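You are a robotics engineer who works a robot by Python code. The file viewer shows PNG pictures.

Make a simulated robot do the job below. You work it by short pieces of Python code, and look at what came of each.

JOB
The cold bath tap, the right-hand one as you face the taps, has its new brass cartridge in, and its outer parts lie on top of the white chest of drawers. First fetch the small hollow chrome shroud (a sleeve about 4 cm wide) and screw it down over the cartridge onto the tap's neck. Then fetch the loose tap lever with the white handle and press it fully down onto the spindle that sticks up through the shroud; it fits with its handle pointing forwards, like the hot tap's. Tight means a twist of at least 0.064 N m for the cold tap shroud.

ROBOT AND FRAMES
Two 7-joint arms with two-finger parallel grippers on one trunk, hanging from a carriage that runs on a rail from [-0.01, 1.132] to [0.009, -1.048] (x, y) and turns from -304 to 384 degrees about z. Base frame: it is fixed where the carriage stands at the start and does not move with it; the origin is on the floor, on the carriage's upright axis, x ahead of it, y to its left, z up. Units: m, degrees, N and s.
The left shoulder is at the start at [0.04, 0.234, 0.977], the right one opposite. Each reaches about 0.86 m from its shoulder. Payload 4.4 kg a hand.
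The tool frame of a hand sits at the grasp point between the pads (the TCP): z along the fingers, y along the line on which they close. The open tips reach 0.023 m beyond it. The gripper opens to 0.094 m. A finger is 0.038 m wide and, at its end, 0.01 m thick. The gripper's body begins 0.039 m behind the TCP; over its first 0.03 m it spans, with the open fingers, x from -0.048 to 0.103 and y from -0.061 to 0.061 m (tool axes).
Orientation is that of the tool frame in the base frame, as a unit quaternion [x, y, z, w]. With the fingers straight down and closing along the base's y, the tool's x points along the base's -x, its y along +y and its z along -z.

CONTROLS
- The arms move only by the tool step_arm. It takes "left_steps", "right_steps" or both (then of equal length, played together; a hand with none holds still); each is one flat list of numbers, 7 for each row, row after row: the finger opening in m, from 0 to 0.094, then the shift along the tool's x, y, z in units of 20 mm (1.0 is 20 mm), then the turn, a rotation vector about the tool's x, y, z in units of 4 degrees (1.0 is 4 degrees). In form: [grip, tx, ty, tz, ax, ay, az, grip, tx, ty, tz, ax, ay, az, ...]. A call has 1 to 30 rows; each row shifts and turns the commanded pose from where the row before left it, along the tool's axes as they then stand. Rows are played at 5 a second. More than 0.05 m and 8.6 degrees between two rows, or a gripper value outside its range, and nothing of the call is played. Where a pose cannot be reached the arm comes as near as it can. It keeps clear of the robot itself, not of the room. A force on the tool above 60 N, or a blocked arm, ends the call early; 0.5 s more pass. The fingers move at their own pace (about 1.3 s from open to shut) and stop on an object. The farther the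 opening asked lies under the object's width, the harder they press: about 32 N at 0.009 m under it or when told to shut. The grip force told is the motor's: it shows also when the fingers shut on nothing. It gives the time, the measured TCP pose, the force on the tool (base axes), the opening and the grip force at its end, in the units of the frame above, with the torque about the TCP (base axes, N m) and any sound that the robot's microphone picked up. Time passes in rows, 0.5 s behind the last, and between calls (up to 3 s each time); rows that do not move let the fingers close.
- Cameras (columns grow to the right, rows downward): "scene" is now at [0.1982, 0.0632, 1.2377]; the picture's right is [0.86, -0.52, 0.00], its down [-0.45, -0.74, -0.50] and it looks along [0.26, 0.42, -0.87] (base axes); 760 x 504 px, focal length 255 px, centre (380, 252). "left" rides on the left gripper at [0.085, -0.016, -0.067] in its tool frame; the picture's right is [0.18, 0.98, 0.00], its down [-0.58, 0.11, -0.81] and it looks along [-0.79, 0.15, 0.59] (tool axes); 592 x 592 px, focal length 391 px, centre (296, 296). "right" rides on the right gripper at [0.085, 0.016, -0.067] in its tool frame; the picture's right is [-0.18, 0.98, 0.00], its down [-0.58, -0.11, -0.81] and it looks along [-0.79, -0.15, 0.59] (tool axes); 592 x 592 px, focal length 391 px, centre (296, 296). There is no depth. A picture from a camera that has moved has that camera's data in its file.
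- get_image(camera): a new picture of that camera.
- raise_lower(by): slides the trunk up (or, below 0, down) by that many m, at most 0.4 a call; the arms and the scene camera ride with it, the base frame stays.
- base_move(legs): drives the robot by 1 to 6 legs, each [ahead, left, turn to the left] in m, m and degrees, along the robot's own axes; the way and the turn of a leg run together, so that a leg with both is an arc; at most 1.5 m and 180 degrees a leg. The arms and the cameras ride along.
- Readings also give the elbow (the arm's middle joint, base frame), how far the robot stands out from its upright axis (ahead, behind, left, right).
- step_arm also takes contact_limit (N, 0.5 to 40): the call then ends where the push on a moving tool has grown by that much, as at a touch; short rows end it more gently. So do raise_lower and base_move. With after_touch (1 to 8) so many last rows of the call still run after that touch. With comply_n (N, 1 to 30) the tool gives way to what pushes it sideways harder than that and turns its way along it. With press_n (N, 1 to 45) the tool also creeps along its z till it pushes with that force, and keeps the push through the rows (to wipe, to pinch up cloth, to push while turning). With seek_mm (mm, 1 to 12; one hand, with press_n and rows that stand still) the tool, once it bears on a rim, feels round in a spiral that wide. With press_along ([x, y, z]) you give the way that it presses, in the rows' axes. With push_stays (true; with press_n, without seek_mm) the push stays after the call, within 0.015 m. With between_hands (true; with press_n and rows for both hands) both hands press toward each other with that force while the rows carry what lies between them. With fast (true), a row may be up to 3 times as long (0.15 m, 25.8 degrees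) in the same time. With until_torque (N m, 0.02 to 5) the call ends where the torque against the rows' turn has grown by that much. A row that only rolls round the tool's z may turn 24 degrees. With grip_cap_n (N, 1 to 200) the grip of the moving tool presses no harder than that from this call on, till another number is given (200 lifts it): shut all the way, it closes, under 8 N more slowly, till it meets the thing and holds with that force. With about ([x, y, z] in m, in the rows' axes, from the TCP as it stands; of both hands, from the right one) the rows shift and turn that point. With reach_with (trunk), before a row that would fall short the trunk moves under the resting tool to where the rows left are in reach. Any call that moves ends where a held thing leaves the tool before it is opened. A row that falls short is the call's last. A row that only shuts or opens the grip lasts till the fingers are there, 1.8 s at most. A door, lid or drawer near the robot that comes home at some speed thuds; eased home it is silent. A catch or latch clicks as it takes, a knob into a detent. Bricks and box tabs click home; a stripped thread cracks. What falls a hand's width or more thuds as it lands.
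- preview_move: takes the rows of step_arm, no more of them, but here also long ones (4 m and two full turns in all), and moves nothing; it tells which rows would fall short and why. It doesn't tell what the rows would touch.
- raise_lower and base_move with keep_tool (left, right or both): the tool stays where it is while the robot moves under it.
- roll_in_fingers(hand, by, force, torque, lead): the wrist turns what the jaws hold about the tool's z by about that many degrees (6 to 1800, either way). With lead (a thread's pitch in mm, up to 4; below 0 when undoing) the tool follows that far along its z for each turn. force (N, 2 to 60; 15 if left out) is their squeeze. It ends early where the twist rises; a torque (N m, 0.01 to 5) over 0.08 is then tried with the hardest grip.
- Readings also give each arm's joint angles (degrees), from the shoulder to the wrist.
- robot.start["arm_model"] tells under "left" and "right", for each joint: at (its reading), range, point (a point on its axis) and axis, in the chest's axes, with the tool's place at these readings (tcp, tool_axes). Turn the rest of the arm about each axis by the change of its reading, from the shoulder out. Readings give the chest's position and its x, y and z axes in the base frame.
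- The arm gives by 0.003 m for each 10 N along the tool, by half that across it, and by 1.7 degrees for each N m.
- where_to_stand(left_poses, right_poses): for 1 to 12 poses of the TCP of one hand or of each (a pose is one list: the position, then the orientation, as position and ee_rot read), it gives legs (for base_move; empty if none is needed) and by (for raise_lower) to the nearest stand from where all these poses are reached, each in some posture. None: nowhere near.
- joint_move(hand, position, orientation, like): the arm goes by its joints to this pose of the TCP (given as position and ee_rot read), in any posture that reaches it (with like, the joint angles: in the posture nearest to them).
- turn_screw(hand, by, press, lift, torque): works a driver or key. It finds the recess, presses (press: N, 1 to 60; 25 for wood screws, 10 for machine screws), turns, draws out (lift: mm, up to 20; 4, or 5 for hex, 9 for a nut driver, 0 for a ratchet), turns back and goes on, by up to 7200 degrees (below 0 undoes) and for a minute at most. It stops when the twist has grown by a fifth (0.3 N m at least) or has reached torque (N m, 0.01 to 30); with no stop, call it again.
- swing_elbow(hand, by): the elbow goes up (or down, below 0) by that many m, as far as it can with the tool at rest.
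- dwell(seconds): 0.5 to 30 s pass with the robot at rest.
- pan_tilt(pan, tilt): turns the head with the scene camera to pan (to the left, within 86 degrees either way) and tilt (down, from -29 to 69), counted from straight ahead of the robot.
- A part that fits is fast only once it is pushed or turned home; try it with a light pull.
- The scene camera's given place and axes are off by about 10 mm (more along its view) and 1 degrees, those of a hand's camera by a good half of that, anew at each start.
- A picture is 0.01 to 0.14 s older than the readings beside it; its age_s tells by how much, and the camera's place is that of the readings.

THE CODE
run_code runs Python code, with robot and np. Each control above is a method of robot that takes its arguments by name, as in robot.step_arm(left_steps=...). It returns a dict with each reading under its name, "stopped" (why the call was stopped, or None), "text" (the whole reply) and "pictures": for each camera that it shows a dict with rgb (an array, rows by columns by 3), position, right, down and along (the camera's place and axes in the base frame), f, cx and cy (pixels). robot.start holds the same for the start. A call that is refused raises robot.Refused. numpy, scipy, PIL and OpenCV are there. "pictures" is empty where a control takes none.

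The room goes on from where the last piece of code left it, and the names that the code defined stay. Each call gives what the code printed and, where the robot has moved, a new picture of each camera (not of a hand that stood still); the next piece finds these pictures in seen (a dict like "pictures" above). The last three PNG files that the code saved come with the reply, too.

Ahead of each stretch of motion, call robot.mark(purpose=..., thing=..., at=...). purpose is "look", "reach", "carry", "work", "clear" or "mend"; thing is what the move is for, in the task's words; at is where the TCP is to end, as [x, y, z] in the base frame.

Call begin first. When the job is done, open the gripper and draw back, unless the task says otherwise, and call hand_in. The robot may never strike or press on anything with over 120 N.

Request:
begin()

```text
The code runs in /workdir/runs/start0.
time_s: 0.0
left_position: [0.5803, 0.1684, 1.0467]
left_ee_rot: [-0.001, 1.0, 0.0, 0.0]
left_force: [0.0, 0.5, -0.3]
left_wrist_torque: [0.0, -0.02, -0.03]
left_gripper_width: 0.0941
left_grasp_force: 0.1
left_joint angles: [104.9, 27.4, -75.2, 75.4, -81.8, 114.0, -128.5]
left_elbow: [0.3757, 0.3783, 1.0739]
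right_position: [0.5592, -0.2691, 1.1335]
right_ee_rot: [0.0, 1.0, 0.0, 0.001]
right_force: [-0.4, -0.3, 0.4]
right_wrist_torque: [0.01, -0.01, -0.01]
right_gripper_width: 0.0941
right_grasp_force: 0.1
right_joint angles: [122.1, 35.5, -91.0, 69.7, -70.4, 115.2, -141.6]
right_elbow: [0.315, -0.4277, 1.1508]
trunk travel left (down, up): [-0.274, 0.496]
robot x, y, heading: [0.0016, 0.001, 0.1]
stands out: [0.635, 0.094, 0.459, 0.497]
chest position: [0.0, 0.0001, 0.9774]
chest axes: [[1.0, 0.0, 0.0], [0.0, 1.0, 0.0], [0.0, 0.0, 1.0]]
head pan, tilt: [58.8, 60.3]
at 0 s; pictures: scene, right, left
```

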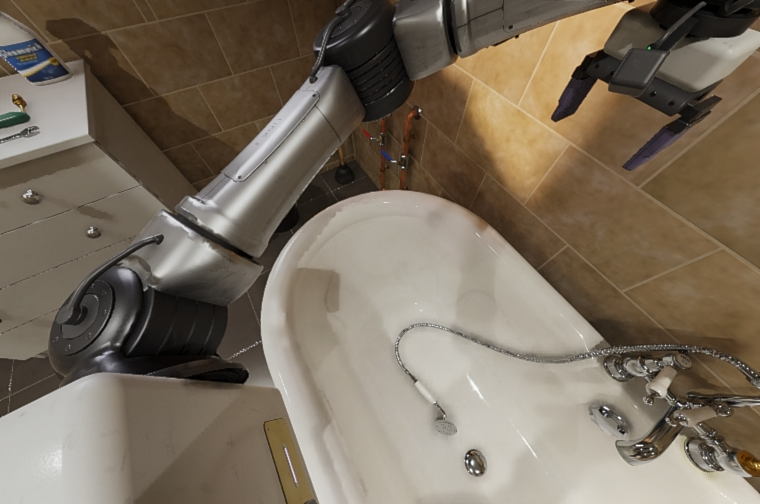

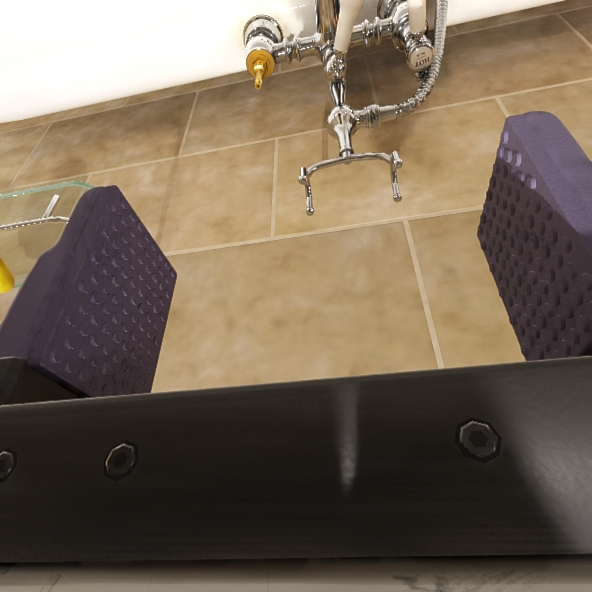

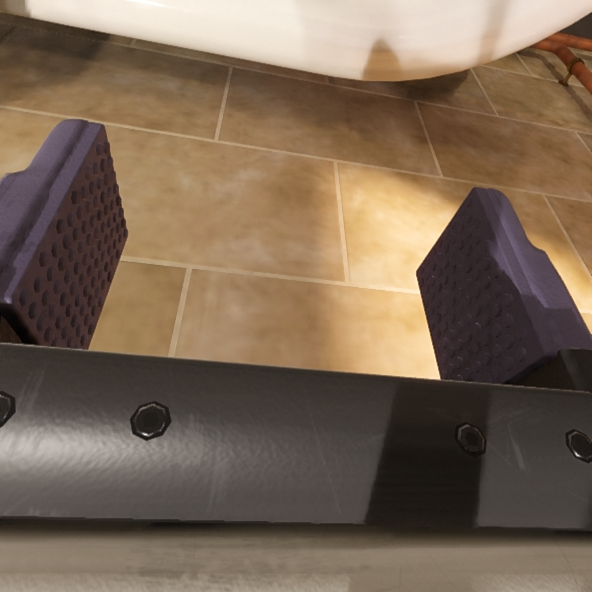

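```python
import json
for k,v in robot.start.items():
    if k not in ('pictures',):
        print(k, ':', v)
for c,p in robot.start['pictures'].items():
    print(c, {k:(v if k!='rgb' else v.shape) for k,v in p.items()})
print([m for m in dir(robot) if not m.startswith('_')])
```

```text
stopped : None
text : time_s: 0.0
left_position: [0.5803, 0.1684, 1.0467]
left_ee_rot: [-0.001, 1.0, 0.0, 0.0]
left_force: [0.0, 0.5, -0.3]
left_wrist_torque: [0.0, -0.02, -0.03]
left_gripper_width: 0.0941
left_grasp_force: 0.1
left_joint angles: [104.9, 27.4, -75.2, 75.4, -81.8, 114.0, -128.5]
left_elbow: [0.3757, 0.3783, 1.0739]
right_position: [0.5592, -0.2691, 1.1335]
right_ee_rot: [0.0, 1.0, 0.0, 0.001]
right_force: [-0.4, -0.3, 0.4]
right_wrist_torque: [0.01, -0.01, -0.01]
right_gripper_width: 0.0941
right_grasp_force: 0.1
right_joint angles: [122.1, 35.5, -91.0, 69.7, -70.4, 115.2, -141.6]
right_elbow: [0.315, -0.4277, 1.1508]
trunk travel left (down, up): [-0.274, 0.496]
robot x, y, heading: [0.0016, 0.001, 0.1]
stands out: [0.635, 0.094, 0.459, 0.497]
chest position: [0.0, 0.0001, 0.9774]
chest axes: [[1.0, 0.0, 0.0], [0.0, 1.0, 0.0], [0.0, 0.0, 1.0]]
head pan, tilt: [58.8, 60.3]
time_s : 0.0
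left_position : [0.5803, 0.1684, 1.0467]
left_ee_rot : [-0.001, 1.0, 0.0, 0.0]
left_force : [0.0, 0.5, -0.3]
left_wrist_torque : [0.0, -0.02, -0.03]
left_gripper_width : 0.0941
left_grasp_force : 0.1
left_joint angles : [104.9, 27.4, -75.2, 75.4, -81.8, 114.0, -128.5]
left_elbow : [0.3757, 0.3783, 1.0739]
right_position : [0.5592, -0.2691, 1.1335]
right_ee_rot : [0.0, 1.0, 0.0, 0.001]
right_force : [-0.4, -0.3, 0.4]
right_wrist_torque : [0.01, -0.01, -0.01]
right_gripper_width : 0.0941
right_grasp_force : 0.1
right_joint angles : [122.1, 35.5, -91.0, 69.7, -70.4, 115.2, -141.6]
right_elbow : [0.315, -0.4277, 1.1508]
trunk travel left (down, up) : [-0.274, 0.496]
robot x, y, heading : [0.0016, 0.001, 0.1]
stands out : [0.635, 0.094, 0.459, 0.497]
chest position : [0.0, 0.0001, 0.9774]
chest axes : [[1.0, 0.0, 0.0], [0.0, 1.0, 0.0], [0.0, 0.0, 1.0]]
head pan, tilt : [58.8, 60.3]
arm_model : {'left': {'at': [104.88, 27.38, -75.22, 75.43, -81.81, 113.99, -128.47], 'range': [[-66.0, 170.0], [-23.0, 147.0], [-147.0, 147.0], [2.0, 144.0], [-164.0, 164.0], [-115.0, 115.0], [-172.0, 172.0]], 'point': [[0.04, 0.1614, 0.0], [0.04, 0.2343, 0.0], [0.1364, 0.286, 0.0256], [0.3728, 0.3798, 0.0967], [0.4551, 0.3259, 0.1431], [0.5809, 0.1676, 0.2331], [0.5809, 0.1676, 0.1781]], 'axis': [[0.0, -1.0, 0.0], [-0.2569, 0.0, 0.9664], [-0.8581, -0.46, -0.2281], [0.3618, -0.2265, -0.9043], [-0.5685, 0.7152, -0.4065], [0.7829, 0.6222, -0.0001], [0.0001, 0.0, 1.0]], 'slides': [False, False, False, False, False, False, False], 'tcp': [0.5809, 0.1676, 0.0711], 'tool_axes': [[-1.0, -0.0001, 0.0001], [-0.0001, 1.0, 0.0], [-0.0001, 0.0, -1.0]]}, 'right': {'at': [122.1, 35.52, -91.01, 69.73, -70.38, 115.16, -141.61], 'range': [[-66.0, 170.0], [-23.0, 147.0], [-147.0, 147.0], [2.0, 144.0], [-164.0, 164.0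], [-115.0, 115.0], [-172.0, 172.0]], 'point': [[0.04, -0.1614, 0.0], [0.04, -0.2344, 0.0], [0.1175, -0.2996, 0.0486], [0.3139, -0.4265, 0.1712], [0.4026, -0.3938, 0.225], [0.5596, -0.2694, 0.3191], [0.5596, -0.2694, 0.2641]], 'axis': [[0.0, -1.0, 0.0], [0.5314, 0.0, -0.8471], [0.6895, -0.581, 0.4325], [-0.5226, 0.0144, 0.8525], [0.7094, 0.562, 0.4253], [-0.621, 0.7838, -0.0001], [0.0002, 0.0001, -1.0]], 'slides': [False, False, False, False, False, False, False], 'tcp': [0.5596, -0.2694, 0.1571], 'tool_axes': [[-1.0, 0.0, -0.0002], [0.0, 1.0, 0.0001], [0.0002, 0.0001, -1.0]]}}
scene {'position': array([0.1982, 0.0632, 1.2377]), 'right': array([ 0.8558, -0.5174,  0.    ]), 'down': array([-0.4493, -0.7431, -0.4959]), 'along': array([ 0.2566,  0.4244, -0.8684]), 'f': 254.7, 'cx': 380.0, 'cy': 252.0, 'age_s': 0.086, 'rgb': (504, 760, 3)}
right {'position': array([ 0.4753, -0.2528,  1.2002]), 'right': array([ 0.1838,  0.983 , -0.0013]), 'down': array([ 0.5827, -0.108 ,  0.8054]), 'along': array([ 0.7915, -0.1488, -0.5927]), 'f': 391.3, 'cx': 296.0, 'cy': 296.0, 'age_s': 0.096, 'rgb': (592, 592, 3)}
left {'position': array([0.4958, 0.1517, 1.115 ]), 'right': array([-0.1855,  0.9827, -0.0015]), 'down': array([0.5822, 0.1111, 0.8054]), 'along': array([ 0.7916,  0.1485, -0.5927]), 'f': 391.3, 'cx': 296.0, 'cy': 296.0, 'age_s': 0.092, 'rgb': (592, 592, 3)}
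['Refused', 'start']
at 0 s; pictures: none, as the robot has not moved
```

```python
from PIL import Image
import cv2, pickle
from scipy.spatial.transform import Rotation as R
PICS={}
def keep(name,p):
    PICS[name]=p
    return p
def getpic(cam):
    r=robot.get_image(camera=cam)
    return r['pictures'][cam]
def save(p,fn,box=None,s=2):
    im=Image.fromarray(p['rgb'])
    if box is not None: im=im.crop(box)
    im=im.resize((int(im.width*s),int(im.height*s)),Image.BICUBIC)
    im.save(fn)
def ray(p,u,v):
    d=np.array(p['along'])+np.array(p['right'])*(u-p['cx'])/p['f']+np.array(p['down'])*(v-p['cy'])/p['f']
    return np.array(p['position']),d/np.linalg.norm(d)
def proj(p,X):
    d=np.array(X)-np.array(p['position'])
    z=d@np.array(p['along'])
    return np.array([p['cx']+p['f']*(d@np.array(p['right']))/z,p['cy']+p['f']*(d@np.array(p['down']))/z]).T
def atz(p,u,v,z):
    o,d=ray(p,u,v); return o+d*(z-o[2])/d[2]
def tri(rays):
    A=np.zeros((3,3));b=np.zeros(3)
    for o,d in rays:
        M=np.eye(3)-np.outer(d,d);A+=M;b+=M@o
    X=np.linalg.solve(A,b)
    return X,[float(np.linalg.norm(np.cross(X-o,d))) for o,d in rays]
for c in ('scene','left','right'): keep('start_'+c,robot.start['pictures'][c])
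robot.mark(purpose="look",thing="cold bath tap",at=[0.5592,-0.2691,1.1335])
r=robot.pan_tilt(pan=-30,tilt=45)
print(r['text'])
p=keep('s1',getpic('scene'))
print({k:v for k,v in p.items() if k!='rgb'})
save(p,'a.png')
robot.mark(purpose="look",thing="shroud and tap lever on the white chest of drawers",at=[0.5803,0.1684,1.0467])
r=robot.pan_tilt(pan=86,tilt=30)
p=keep('s2',getpic('scene'))
print({k:v for k,v in p.items() if k!='rgb'})
save(p,'b.png')
```

```text
time_s: 2.0
left_position: [0.5803, 0.1684, 1.0467]
left_ee_rot: [-0.001, 1.0, 0.0, 0.0]
left_force: [-0.2, 0.4, -0.8]
left_wrist_torque: [0.03, 0.02, 0.02]
left_gripper_width: 0.0941
left_grasp_force: 0.1
left_joint angles: [104.9, 27.4, -75.2, 75.4, -81.8, 114.0, -128.5]
left_elbow: [0.3757, 0.3783, 1.0739]
right_position: [0.5592, -0.2691, 1.1335]
right_ee_rot: [0.0, 1.0, 0.0, 0.001]
right_force: [-0.3, -1.4, 0.2]
right_wrist_torque: [0.04, -0.03, 0.0]
right_gripper_width: 0.0941
right_grasp_force: 0.0
right_joint angles: [122.1, 35.5, -91.0, 69.7, -70.4, 115.2, -141.6]
right_elbow: [0.3154, -0.4263, 1.1451]
trunk travel left (down, up): [-0.274, 0.496]
robot x, y, heading: [0.0016, 0.001, 0.1]
stands out: [0.635, 0.094, 0.459, 0.497]
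chest position: [0.0, 0.0001, 0.9774]
chest axes: [[1.0, 0.0, 0.0], [0.0, 1.0, 0.0], [0.0, 0.0, 1.0]]
head pan, tilt: [-30.0, 45.0]
{'position': array([ 0.2396, -0.046 ,  1.2599]), 'right': array([-0.4997, -0.8662,  0.    ]), 'down': array([-0.6126,  0.3534, -0.707 ]), 'along': array([ 0.6124, -0.3533, -0.7072]), 'f': 254.7, 'cx': 380.0, 'cy': 252.0, 'age_s': 0.106}
{'position': array([0.1672, 0.1032, 1.2855]), 'right': array([ 0.9976, -0.0697,  0.    ]), 'down': array([-0.0349, -0.5002, -0.8652]), 'along': array([ 0.0603,  0.8631, -0.5014]), 'f': 254.7, 'cx': 380.0, 'cy': 252.0, 'age_s': 0.079}
at 4 s; pictures: scene, a.png, b.png
```

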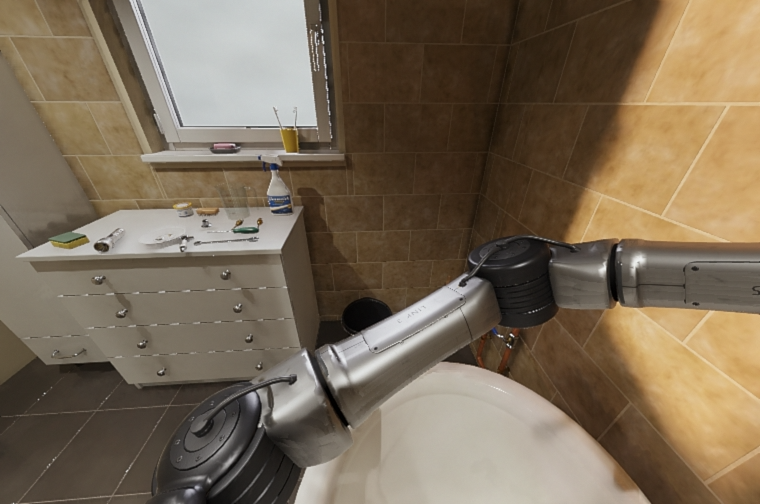

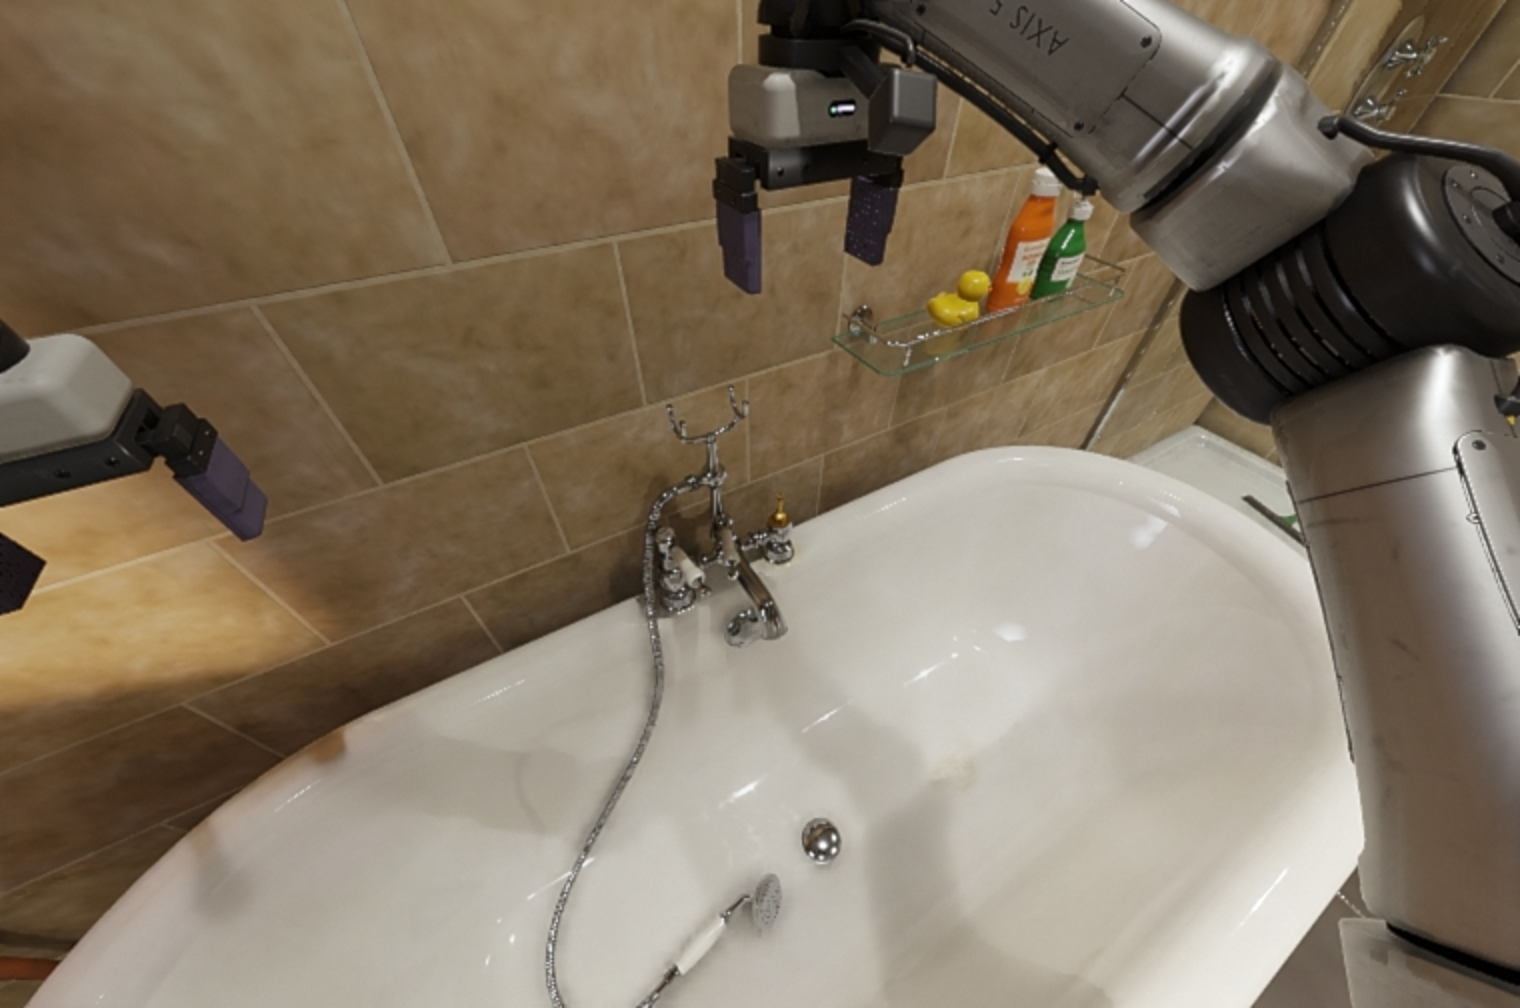

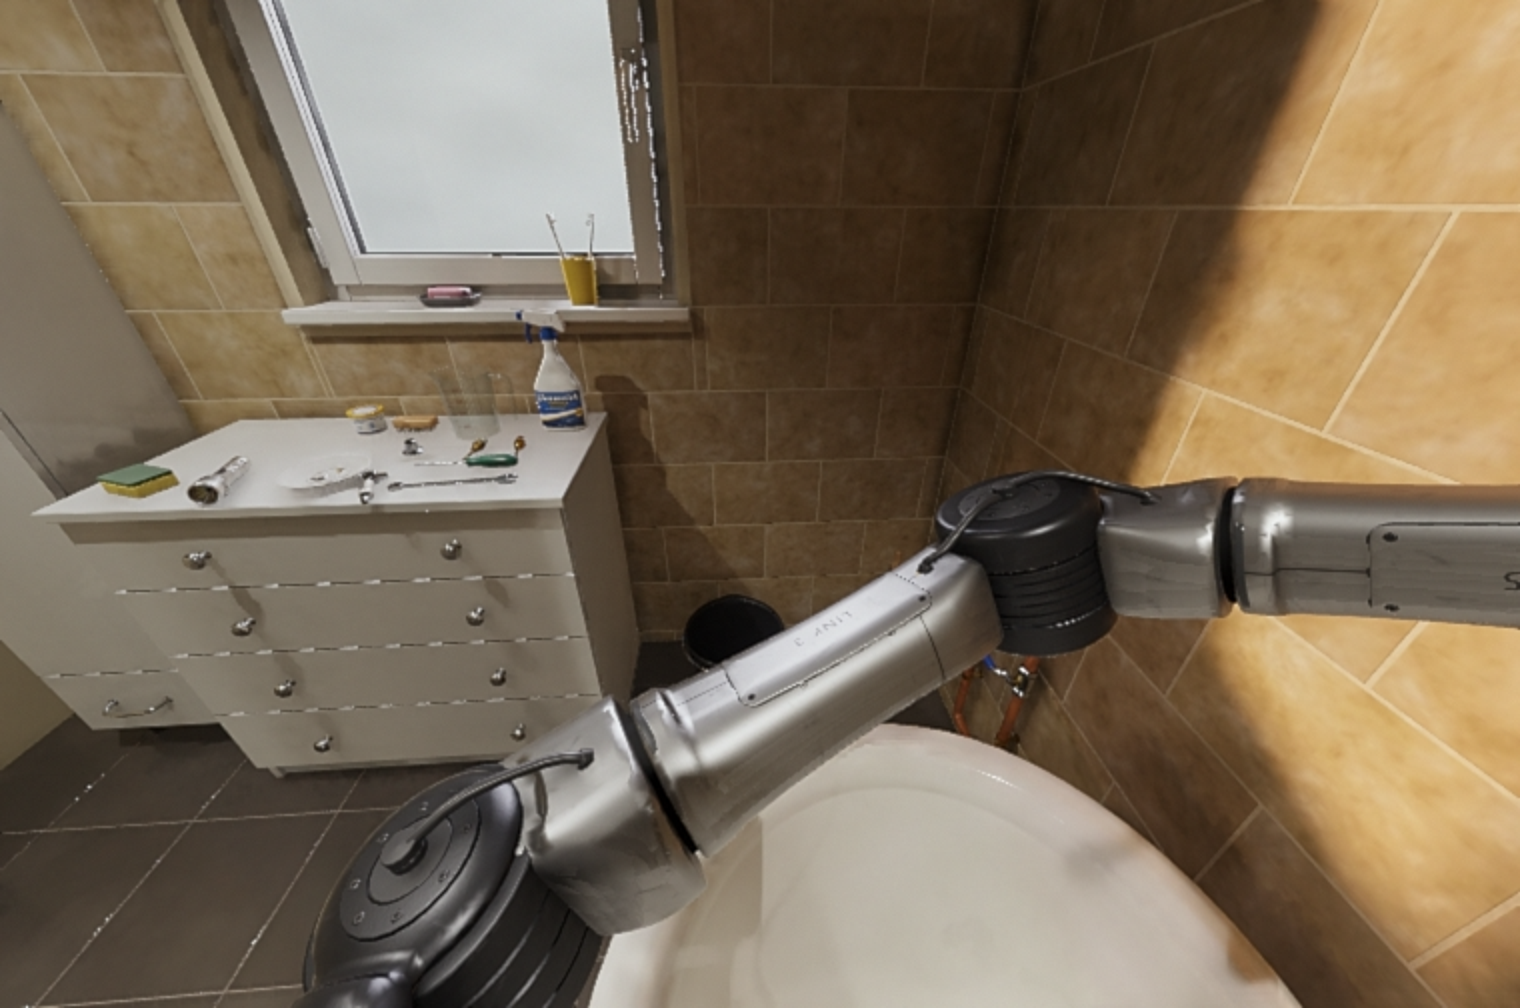

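```python
save(PICS['s2'],'a.png',(100,170,320,270),7)
save(PICS['s1'],'b.png',(300,180,440,330),8)
save(PICS['start_right'],'c.png',(220,0,460,230),5)
```

```text
at 4 s; pictures: a.png, b.png, c.png
```

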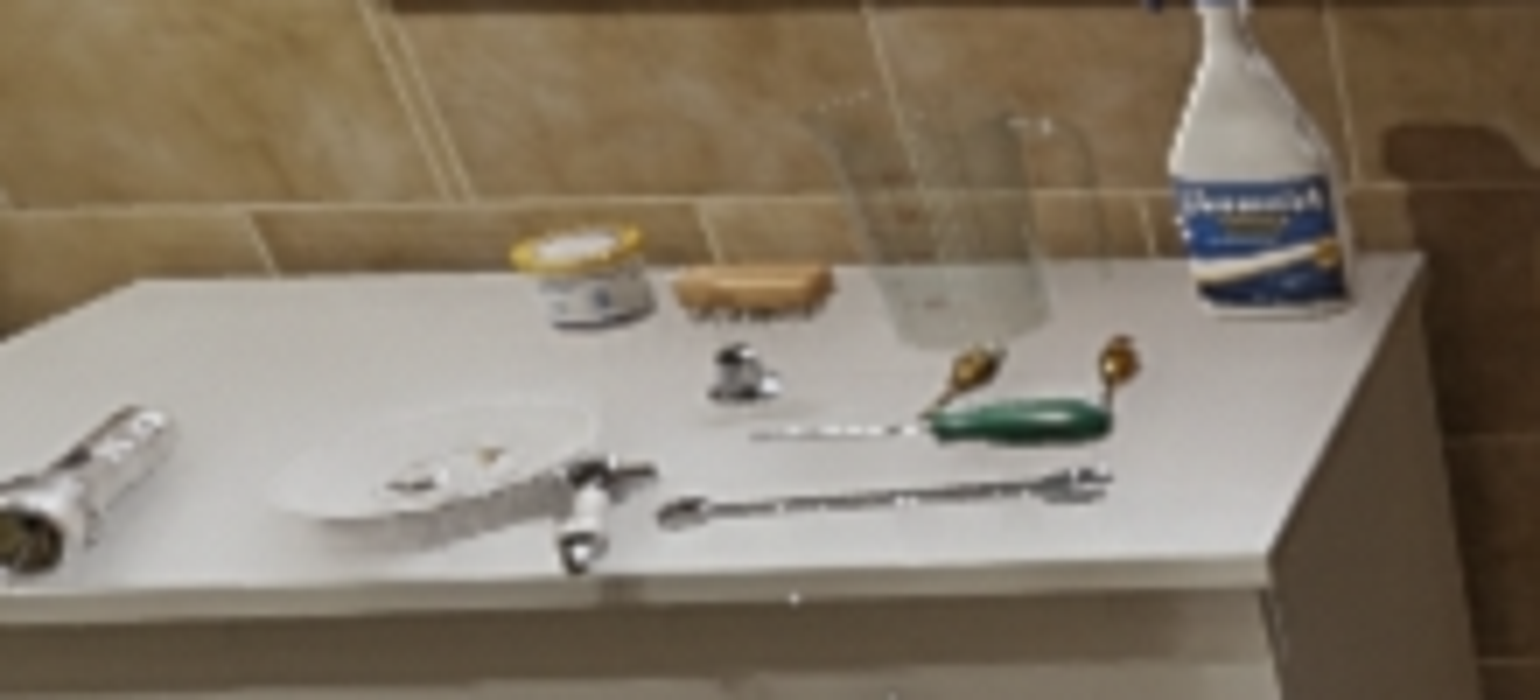

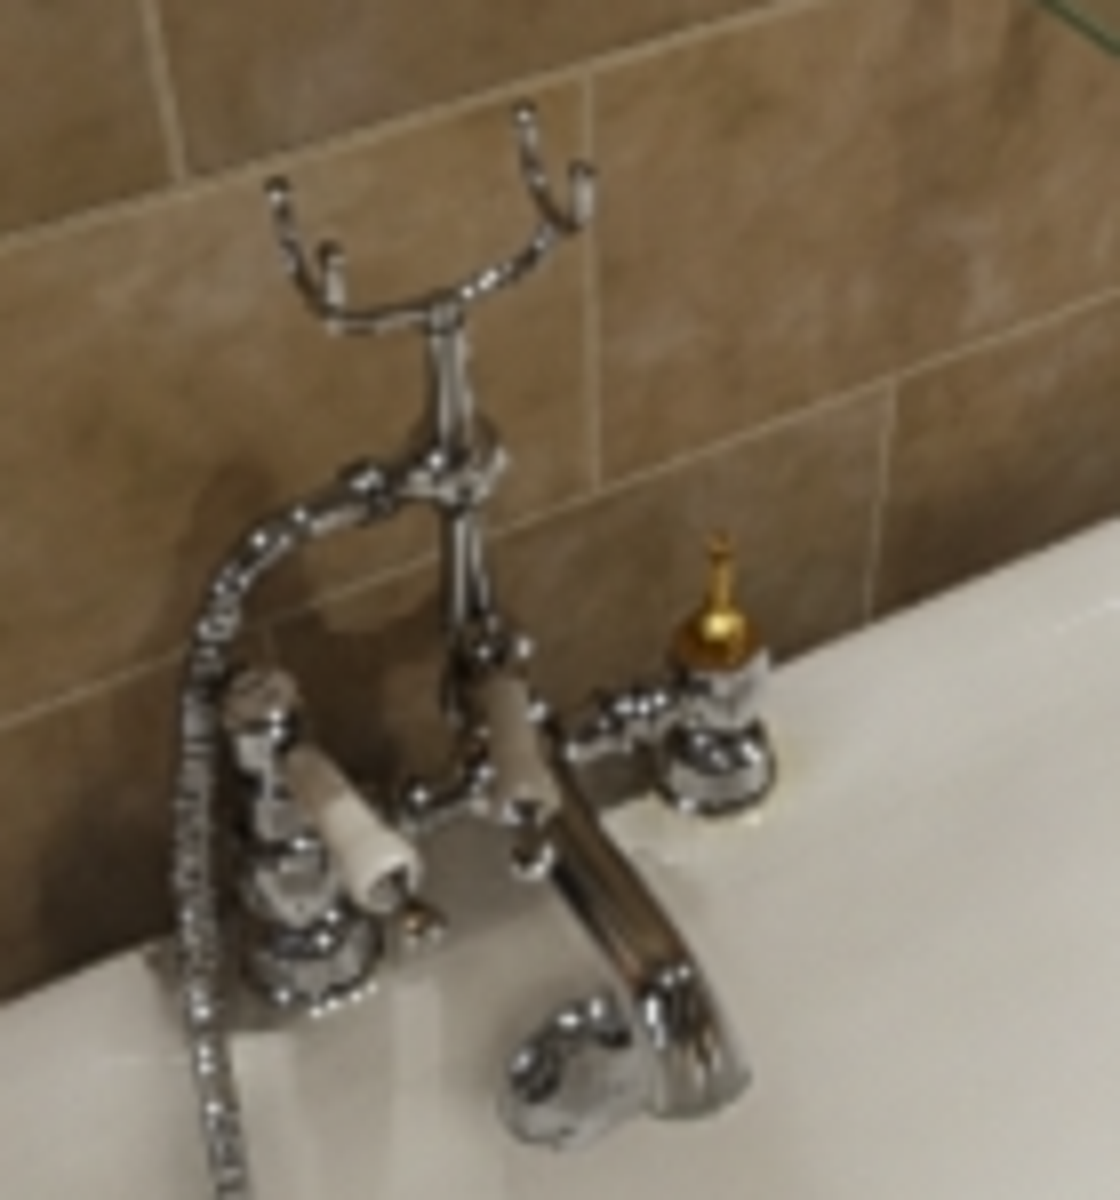

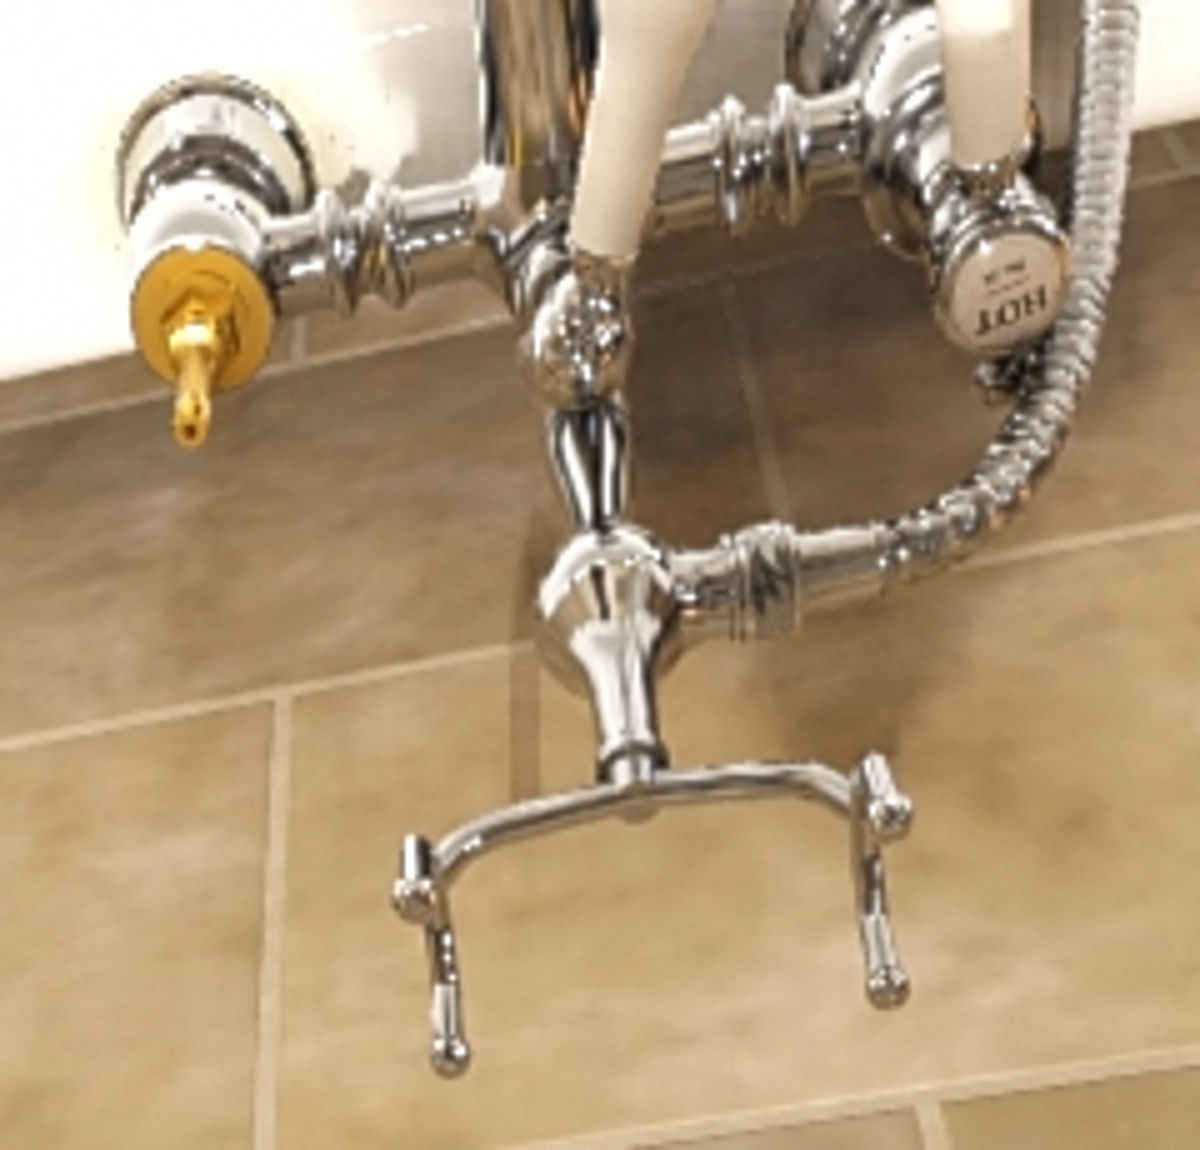

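```python
s1=PICS['s1'];sr=PICS['start_right'];s0=PICS['start_scene'];s2=PICS['s2']
def S1(x,y): return ray(s1,300+x/8,180+y/8)
def SR(x,y): return ray(sr,220+x/5,y/5)
F={'spindle tip':((720,543),(190,432)),'brass flange':((718,640),(203,318)),'hot cap':((262,700),(1002,290)),
'cradle R back':((524,112),(450,1055)),'cradle R front':((583,175),(413,900)),'cradle L back':((276,190),(886,987)),'cradle L front':((330,254),(890,815)),
'cradle mid':((447,312),(635,790)),'cold base':((720,770),(215,165)),'ball':((455,465),(610,605))}
for k,(a,b) in F.items():
    X,e=tri([S1(*a),SR(*b)]);print(k,X.round(4),np.round(e,4))
save(s0,'a.png',(580,320,760,504),6)
save(s0,'b.png',(0,0,200,260),5)
# chest corners
for k,a,b in [('front right',(93,140),(281,249)),('back right',(84,60),(303,206.5)),('knob',(30,197),(225.5,274.5))]:
    print(k,tri([ray(s0,*a),ray(s2,*b)]))
```

```text
spindle tip [ 0.678  -0.3334  0.7526] [0.0013 0.0013]
brass flange [ 0.6741 -0.3318  0.7063] [0.0015 0.0015]
hot cap [ 0.6751 -0.1595  0.7679] [0.0024 0.0024]
cradle R back [ 0.7208 -0.2846  0.9215] [0.0017 0.0017]
cradle R front [ 0.6872 -0.2861  0.9184] [0.0012 0.0012]
cradle L back [ 0.7225 -0.2045  0.919 ] [0.0023 0.0023]
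cradle L front [ 0.6846 -0.2049  0.9203] [0.0021 0.0021]
cradle mid [ 0.704  -0.2458  0.8724] [0.0007 0.0007]
cold base [ 0.6664 -0.3303  0.6396] [0.0016 0.0016]
ball [ 0.7041 -0.2453  0.8085] [0.002 0.002]
front right (array([-0.22997973,  1.18713109,  0.69056194]), [0.00153611381475436, 0.0015361138147541558])
back right (array([-0.16837545,  1.50637185,  0.78662954]), [0.003212587960956548, 0.003212587960956614])
knob (array([-0.38708028,  0.97990731,  0.69826277]), [0.002965369745695448, 0.002965369745695489])
at 4 s; pictures: a.png, b.png
```

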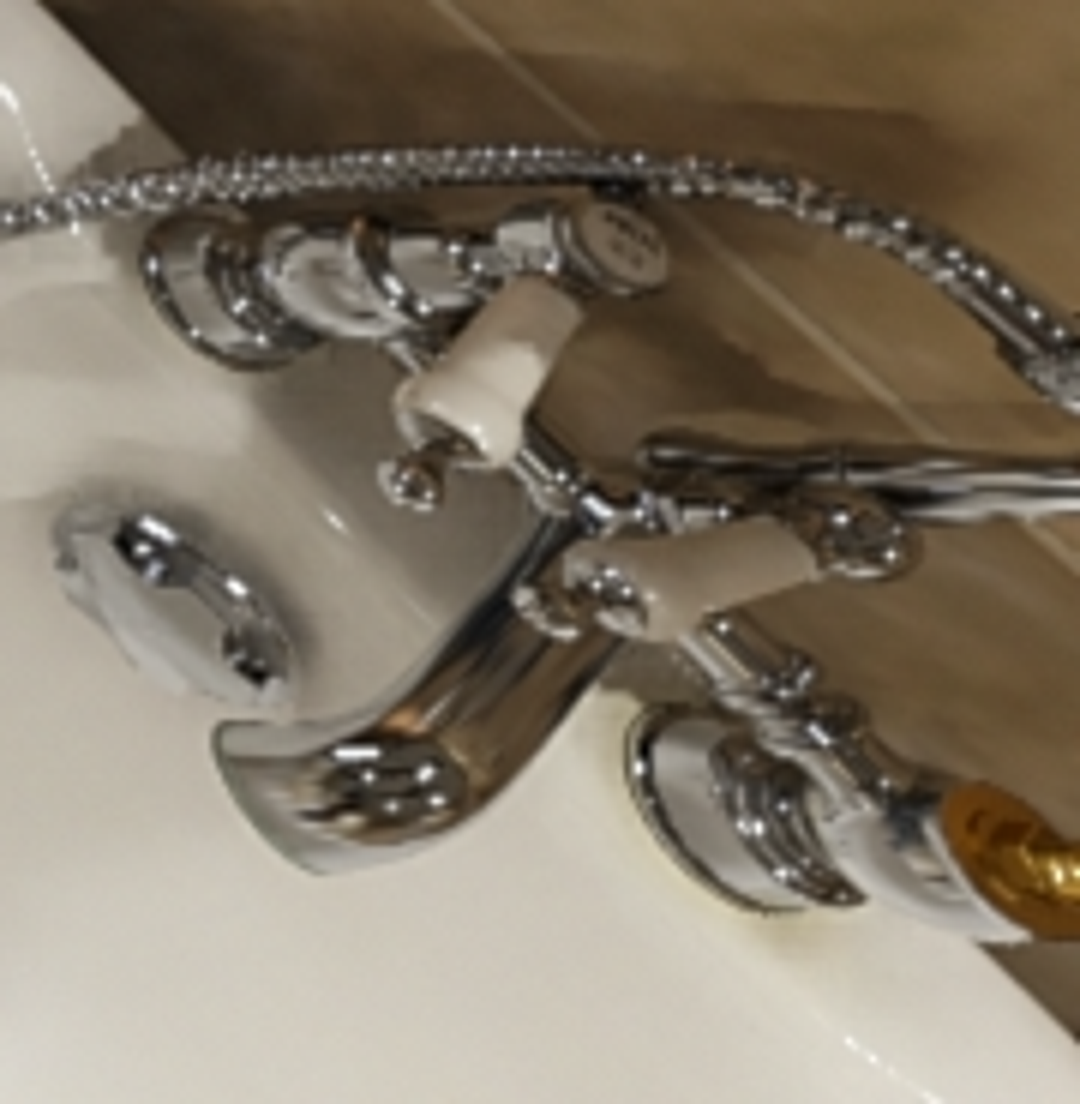

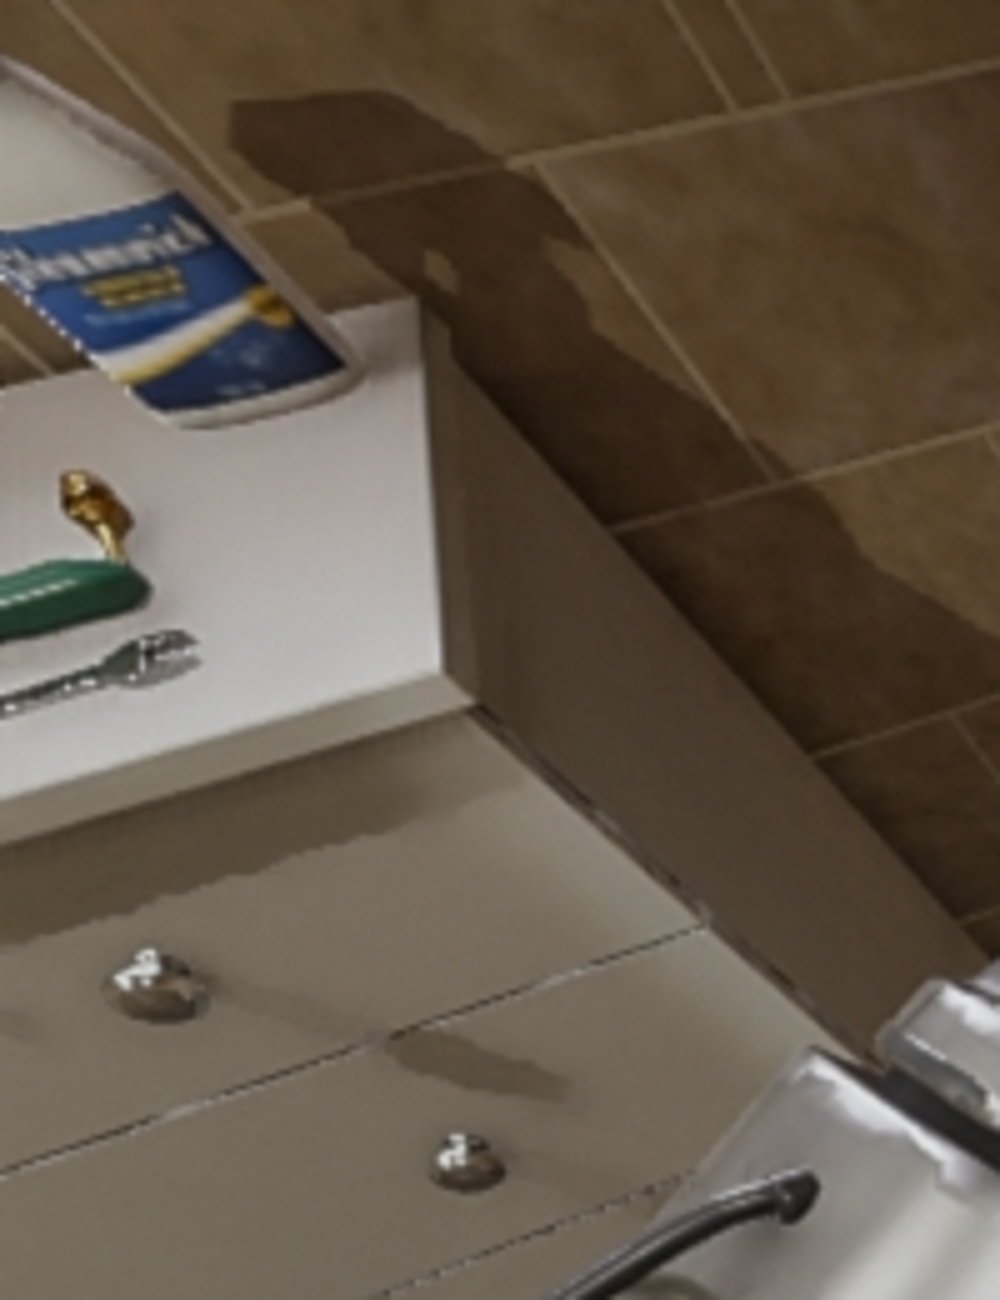

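```python
def aty(p,u,v,y):
    o,d=ray(p,u,v); return o+d*(y-o[1])/d[1]
def atx(p,u,v,x):
    o,d=ray(p,u,v); return o+d*(x-o[0])/d[0]
np.set_printoptions(precision=4,suppress=True,linewidth=150)
print('corner',tri([ray(s0,88.5,134.5),ray(s2,281.3,249)]))
print('chest foot',atz(s2,139,388,0),'back foot',atz(s2,320,321,0))
# wall tile corners
for a,b in [((374,189),(275,139)),((374.5,241.5),(279,72)),((411.5,228),(195,92)),((322.5,202),(405,220))]:
    print(tri([ray(s1,*a),ray(sr,*b)]))
for z in (0.76,0.78,0.80):
    print(z,'FR',atz(s2,281.3,249,z),'FL',atz(s2,16,257,z),'BR',atz(s2,303,206.5,z),'BL',atz(s2,120,210,z),'shroud',atz(s2,206,225.5,z),'lever hub',atz(s2,184,238,z+0.012),'tip',atz(s2,182.5,249,z+0.01))
for x in (0.75,0.77):
    print('shelf wall',atx(s1,417,169,x),atx(s1,431,160,x))
    z=atx(s1,417,169,x)[2]
    print(atz(s1,443,188,z),atz(s1,561,148,z))
    print('corner',atx(s2,490,152,x))
```

```text
corner (array([-0.1476,  0.9718,  0.8097]), [0.0010985478015272255, 0.0010985478015273459])
chest foot [-1.0368  0.9865  0.    ] back foot [-0.1545  1.4031  0.    ]
(array([ 0.6163, -0.2733,  0.9889]), [0.02102468744332086, 0.02102468744332089])
(array([ 0.6503, -0.2865,  0.8171]), [0.017403305017577107, 0.017403305017577034])
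(array([ 0.6344, -0.3722,  0.8411]), [0.004487811961924677, 0.004487811961924692])
(array([ 0.7743, -0.1917,  0.8971]), [0.0032415905644361245, 0.0032415905644359896])
0.76 FR [-0.1814  1.0618  0.76  ] FL [-1.2176  1.0692  0.76  ] BR [-0.1889  1.5782  0.76  ] BL [-1.2278  1.5926  0.76  ] shroud [-0.6217  1.333   0.76  ] lever hub [-0.631   1.1715  0.772 ] tip [-0.5809  1.0719  0.77  ]
0.78 FR [-0.1682  1.0253  0.78  ] FL [-1.1649  1.0324  0.78  ] BR [-0.1754  1.5221  0.78  ] BL [-1.1747  1.5359  0.78  ] shroud [-0.5917  1.2862  0.78  ] lever hub [-0.5999  1.1299  0.792 ] tip [-0.5519  1.0343  0.79  ]
0.8 FR [-0.1549  0.9888  0.8   ] FL [-1.1122  0.9956  0.8   ] BR [-0.1618  1.4659  0.8   ] BL [-1.1216  1.4792  0.8   ] shroud [-0.5617  1.2394  0.8   ] lever hub [-0.5688  1.0883  0.812 ] tip [-0.5229  0.9967  0.81  ]
shelf wall [ 0.75   -0.4562  0.9308] [ 0.75   -0.5013  0.9456]
[ 0.6391 -0.4539  0.9308] [ 0.6386 -0.9214  0.9308]
corner [0.75   1.2915 1.0988]
shelf wall [ 0.77   -0.4723  0.9179] [ 0.77   -0.5191  0.9332]
[ 0.6547 -0.4699  0.9179] [ 0.6543 -0.9557  0.9179]
corner [0.77   1.3323 1.0924]
at 4 s; pictures: none, as the robot has not moved
```

```python
from scipy.optimize import least_squares
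AM=robot.start['arm_model']
def fk(hand,q,chest,head):
    m=AM[hand];Rm=np.eye(3);t=np.zeros(3);pts=[];axs=[]
    for i in range(7):
        p=np.array(m['point'][i]);a=np.array(m['axis'][i]);a=a/np.linalg.norm(a)
        pts.append(Rm@p+t);axs.append(Rm@a)
        Ri=R.from_rotvec(a*np.radians(q[i]-m['at'][i])).as_matrix()
        t=t+Rm@(p-Ri@p);Rm=Rm@Ri
    C=R.from_euler('z',head,degrees=True).as_matrix();c=np.array(chest)
    T=np.array(m['tool_axes']).T
    return C@(Rm@np.array(m['tcp'])+t)+c, C@Rm@T, np.array(pts)@C.T+c, np.array(axs)@C.T
def ori(cam_az,tilt):
    # tool x (camera side) towards azimuth cam_az; the wrist leans towards the camera side by tilt
    a=np.radians(cam_az);t=np.radians(tilt)
    h=np.array([np.cos(a),np.sin(a),0]);up=np.array([0,0,1.])
    z=-(up*np.cos(t)+h*np.sin(t));x=h*np.cos(t)-up*np.sin(t)
    return np.column_stack([x,np.cross(z,x),z])
def quat(M): return R.from_matrix(M).as_quat().tolist()
def ik(hand,P,M,chest,head,q0,w=0.0005):
    rg=np.array(AM[hand]['range']);q0=np.clip(np.array(q0,float),rg[:,0]+.1,rg[:,1]-.1)
    def f(q):
        p,m,_,_=fk(hand,q,chest,head)
        return np.r_[(p-P)*10,R.from_matrix(m@M.T).as_rotvec()*2,w*np.radians(q-q0)*10]
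    s=least_squares(f,q0,bounds=(rg[:,0],rg[:,1]))
    return s.x,np.linalg.norm(s.fun[:3])/10,np.degrees(np.linalg.norm(s.fun[3:6])/2)
Lp=[-0.54,1.20,0.84]+quat(ori(-30,14))
Rp=[-0.545,1.05,0.835]+quat(ori(-63,12))
print(robot.where_to_stand(left_poses=[Lp])['text'])
print(robot.where_to_stand(right_poses=[Rp])['text'])
print(robot.where_to_stand(left_poses=[Lp],right_poses=[Rp])['text'])
qL0=AM['left']['at'];qR0=AM['right']['at']
for y,h,z in [(0.75,140,1.13),(0.8,145,1.15),(0.75,120,1.15)]:
    for hand,P,M,q0 in (('left',Lp[:3],ori(-30,14),qL0),('right',Rp[:3],ori(-63,12),qR0)):
        q,e1,e2=ik(hand,np.array(P),M,[0,y,z],h,q0)
        print(y,h,z,hand,q.round(0),round(e1,4),round(e2,1),fk(hand,q,[0,y,z],h)[2][3])
for az in (290,235,180):
    q,e1,e2=ik('left',np.array([0.676,-0.333,0.735]),ori(az,14),[0,-0.5,1.1],-20,qL0)
    print(az,q.round(0),round(e1,4),round(e2,1),fk('left',q,[0,-0.5,1.1],-20)[2][3])
```

```text
legs: [[-0.006, 0.6682, 0.0], [0.0, 0.0, 15.0]]
by: 0.0
legs: [[-0.008, 0.8898, 0.0], [0.0, 0.0, -30.0]]
by: 0.0
legs: [[-0.01, 1.1141, 0.0]]
by: 0.1
0.75 140 1.13 left [  79.   -3.  -92.   39. -107.   72. -125.] 0.0 0.0 [-0.4304  0.8677  1.056 ]
0.75 140 1.13 right [  83.  -13. -106.   47.  -97.   73.  -94.] 0.0 0.0 [-0.2236  1.0982  1.0776]
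0.8 145 1.15 left [  77.    0.  -93.   49. -111.   72. -122.] 0.0 0.0 [-0.4477  0.8652  1.0621]
0.8 145 1.15 right [  81.   -9. -106.   55. -101.   74.  -84.] 0.0 0.0 [-0.2439  1.1485  1.0867]
0.75 120 1.15 left [  74.   32.  -88.   71. -114.   75. -107.] 0.0 0.0 [-0.5327  0.8607  1.0607]
0.75 120 1.15 right [  70.  -23.  -90.   50. -122.   70. -101.] 0.0539 11.5 [-0.1251  1.0852  1.0374]
290 [  67.   43.  -84.   69. -108.   87.  -23.] 0.0 0.0 [ 0.4525 -0.1653  0.9869]
235 [  66.   48.  -86.   79. -117.   78.  -69.] 0.0 0.0 [ 0.4419 -0.1368  0.9923]
180 [  67.   53.  -89.   85. -115.   63. -122.] 0.0 0.0 [ 0.429  -0.1063  1.0034]
at 4 s; pictures: scene
```

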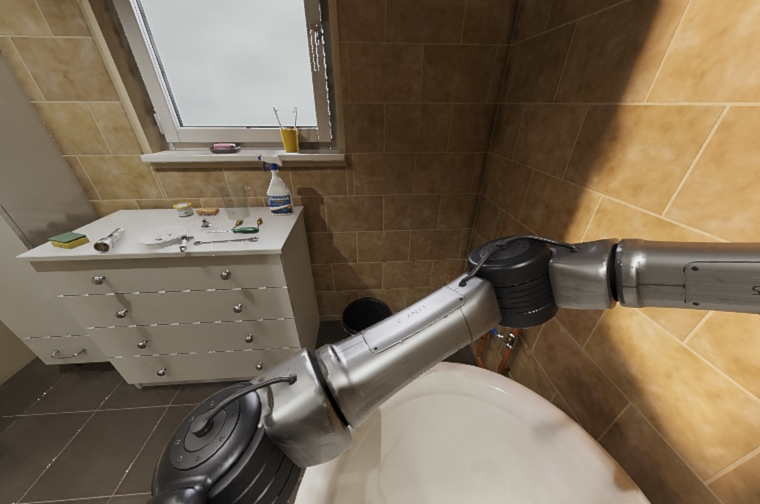

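```python
def brief(r,hands=('left','right')):
    print('t',r.get('time_s'),'stopped:',r.get('stopped'))
    for h in hands:
        print(' ',h,r[h+'_position'],r[h+'_ee_rot'],'F',r[h+'_force'],'T',r[h+'_wrist_torque'],'w',r[h+'_gripper_width'],'gf',r[h+'_grasp_force'])
        print('    q',r[h+'_joint angles'],'elbow',r[h+'_elbow'])
    print('  base',r['robot x, y, heading'],'chest',r['chest position'])
    known=set(robot.start.keys())
    for k in r:
        if k not in known: print('  ',k,':',r[k])
robot.mark(purpose="reach",thing="chrome shroud on the white chest of drawers",at=[-0.54,1.20,0.84])
r=robot.raise_lower(by=0.15);print(r['stopped'])
r=robot.base_move(legs=[[-0.005,0.55,0],[0,0,135]]);brief(r)
robot.mark(purpose="look",thing="chrome shroud and tap lever on the white chest of drawers",at=r['left_position'])
r=robot.pan_tilt(pan=-10,tilt=42)
last=r
p=keep('s3',getpic('scene'));save(p,'a.png')
keep('l3',getpic('left'));keep('r3',getpic('right'))
print({k:v for k,v in p.items() if k!='rgb'})
```

```text
None
t 15.4 stopped: None
  left [-0.5267, 0.8542, 1.1983] [0.919, -0.394, 0.001, 0.001] F [0.4, 1.2, 0.5] T [-0.02, -0.01, 0.04] w 0.0941 gf 0.0
    q [105.0, 27.4, -75.3, 75.4, -81.7, 113.9, -128.5] elbow [-0.5355, 0.5559, 1.2236]
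  right [-0.1948, 1.1399, 1.284] [0.919, -0.395, -0.001, 0.0] F [-0.4, 0.4, -0.4] T [-0.01, -0.02, 0.04] w 0.0941 gf 0.0
    q [122.2, 35.5, -91.0, 69.6, -70.4, 115.2, -141.7] elbow [0.087, 1.0715, 1.2972]
  base [-0.002, 0.5494, 133.4] chest [-0.0052, 0.5493, 1.1247]
{'position': array([-0.1674,  0.7448,  1.4143]), 'right': array([0.8351, 0.55  , 0.    ]), 'down': array([ 0.3679, -0.5587, -0.7433]), 'along': array([-0.4089,  0.6208, -0.6689]), 'f': 254.7, 'cx': 380.0, 'cy': 252.0, 'age_s': 0.097}
at 18 s; pictures: scene, right, left, a.png
```

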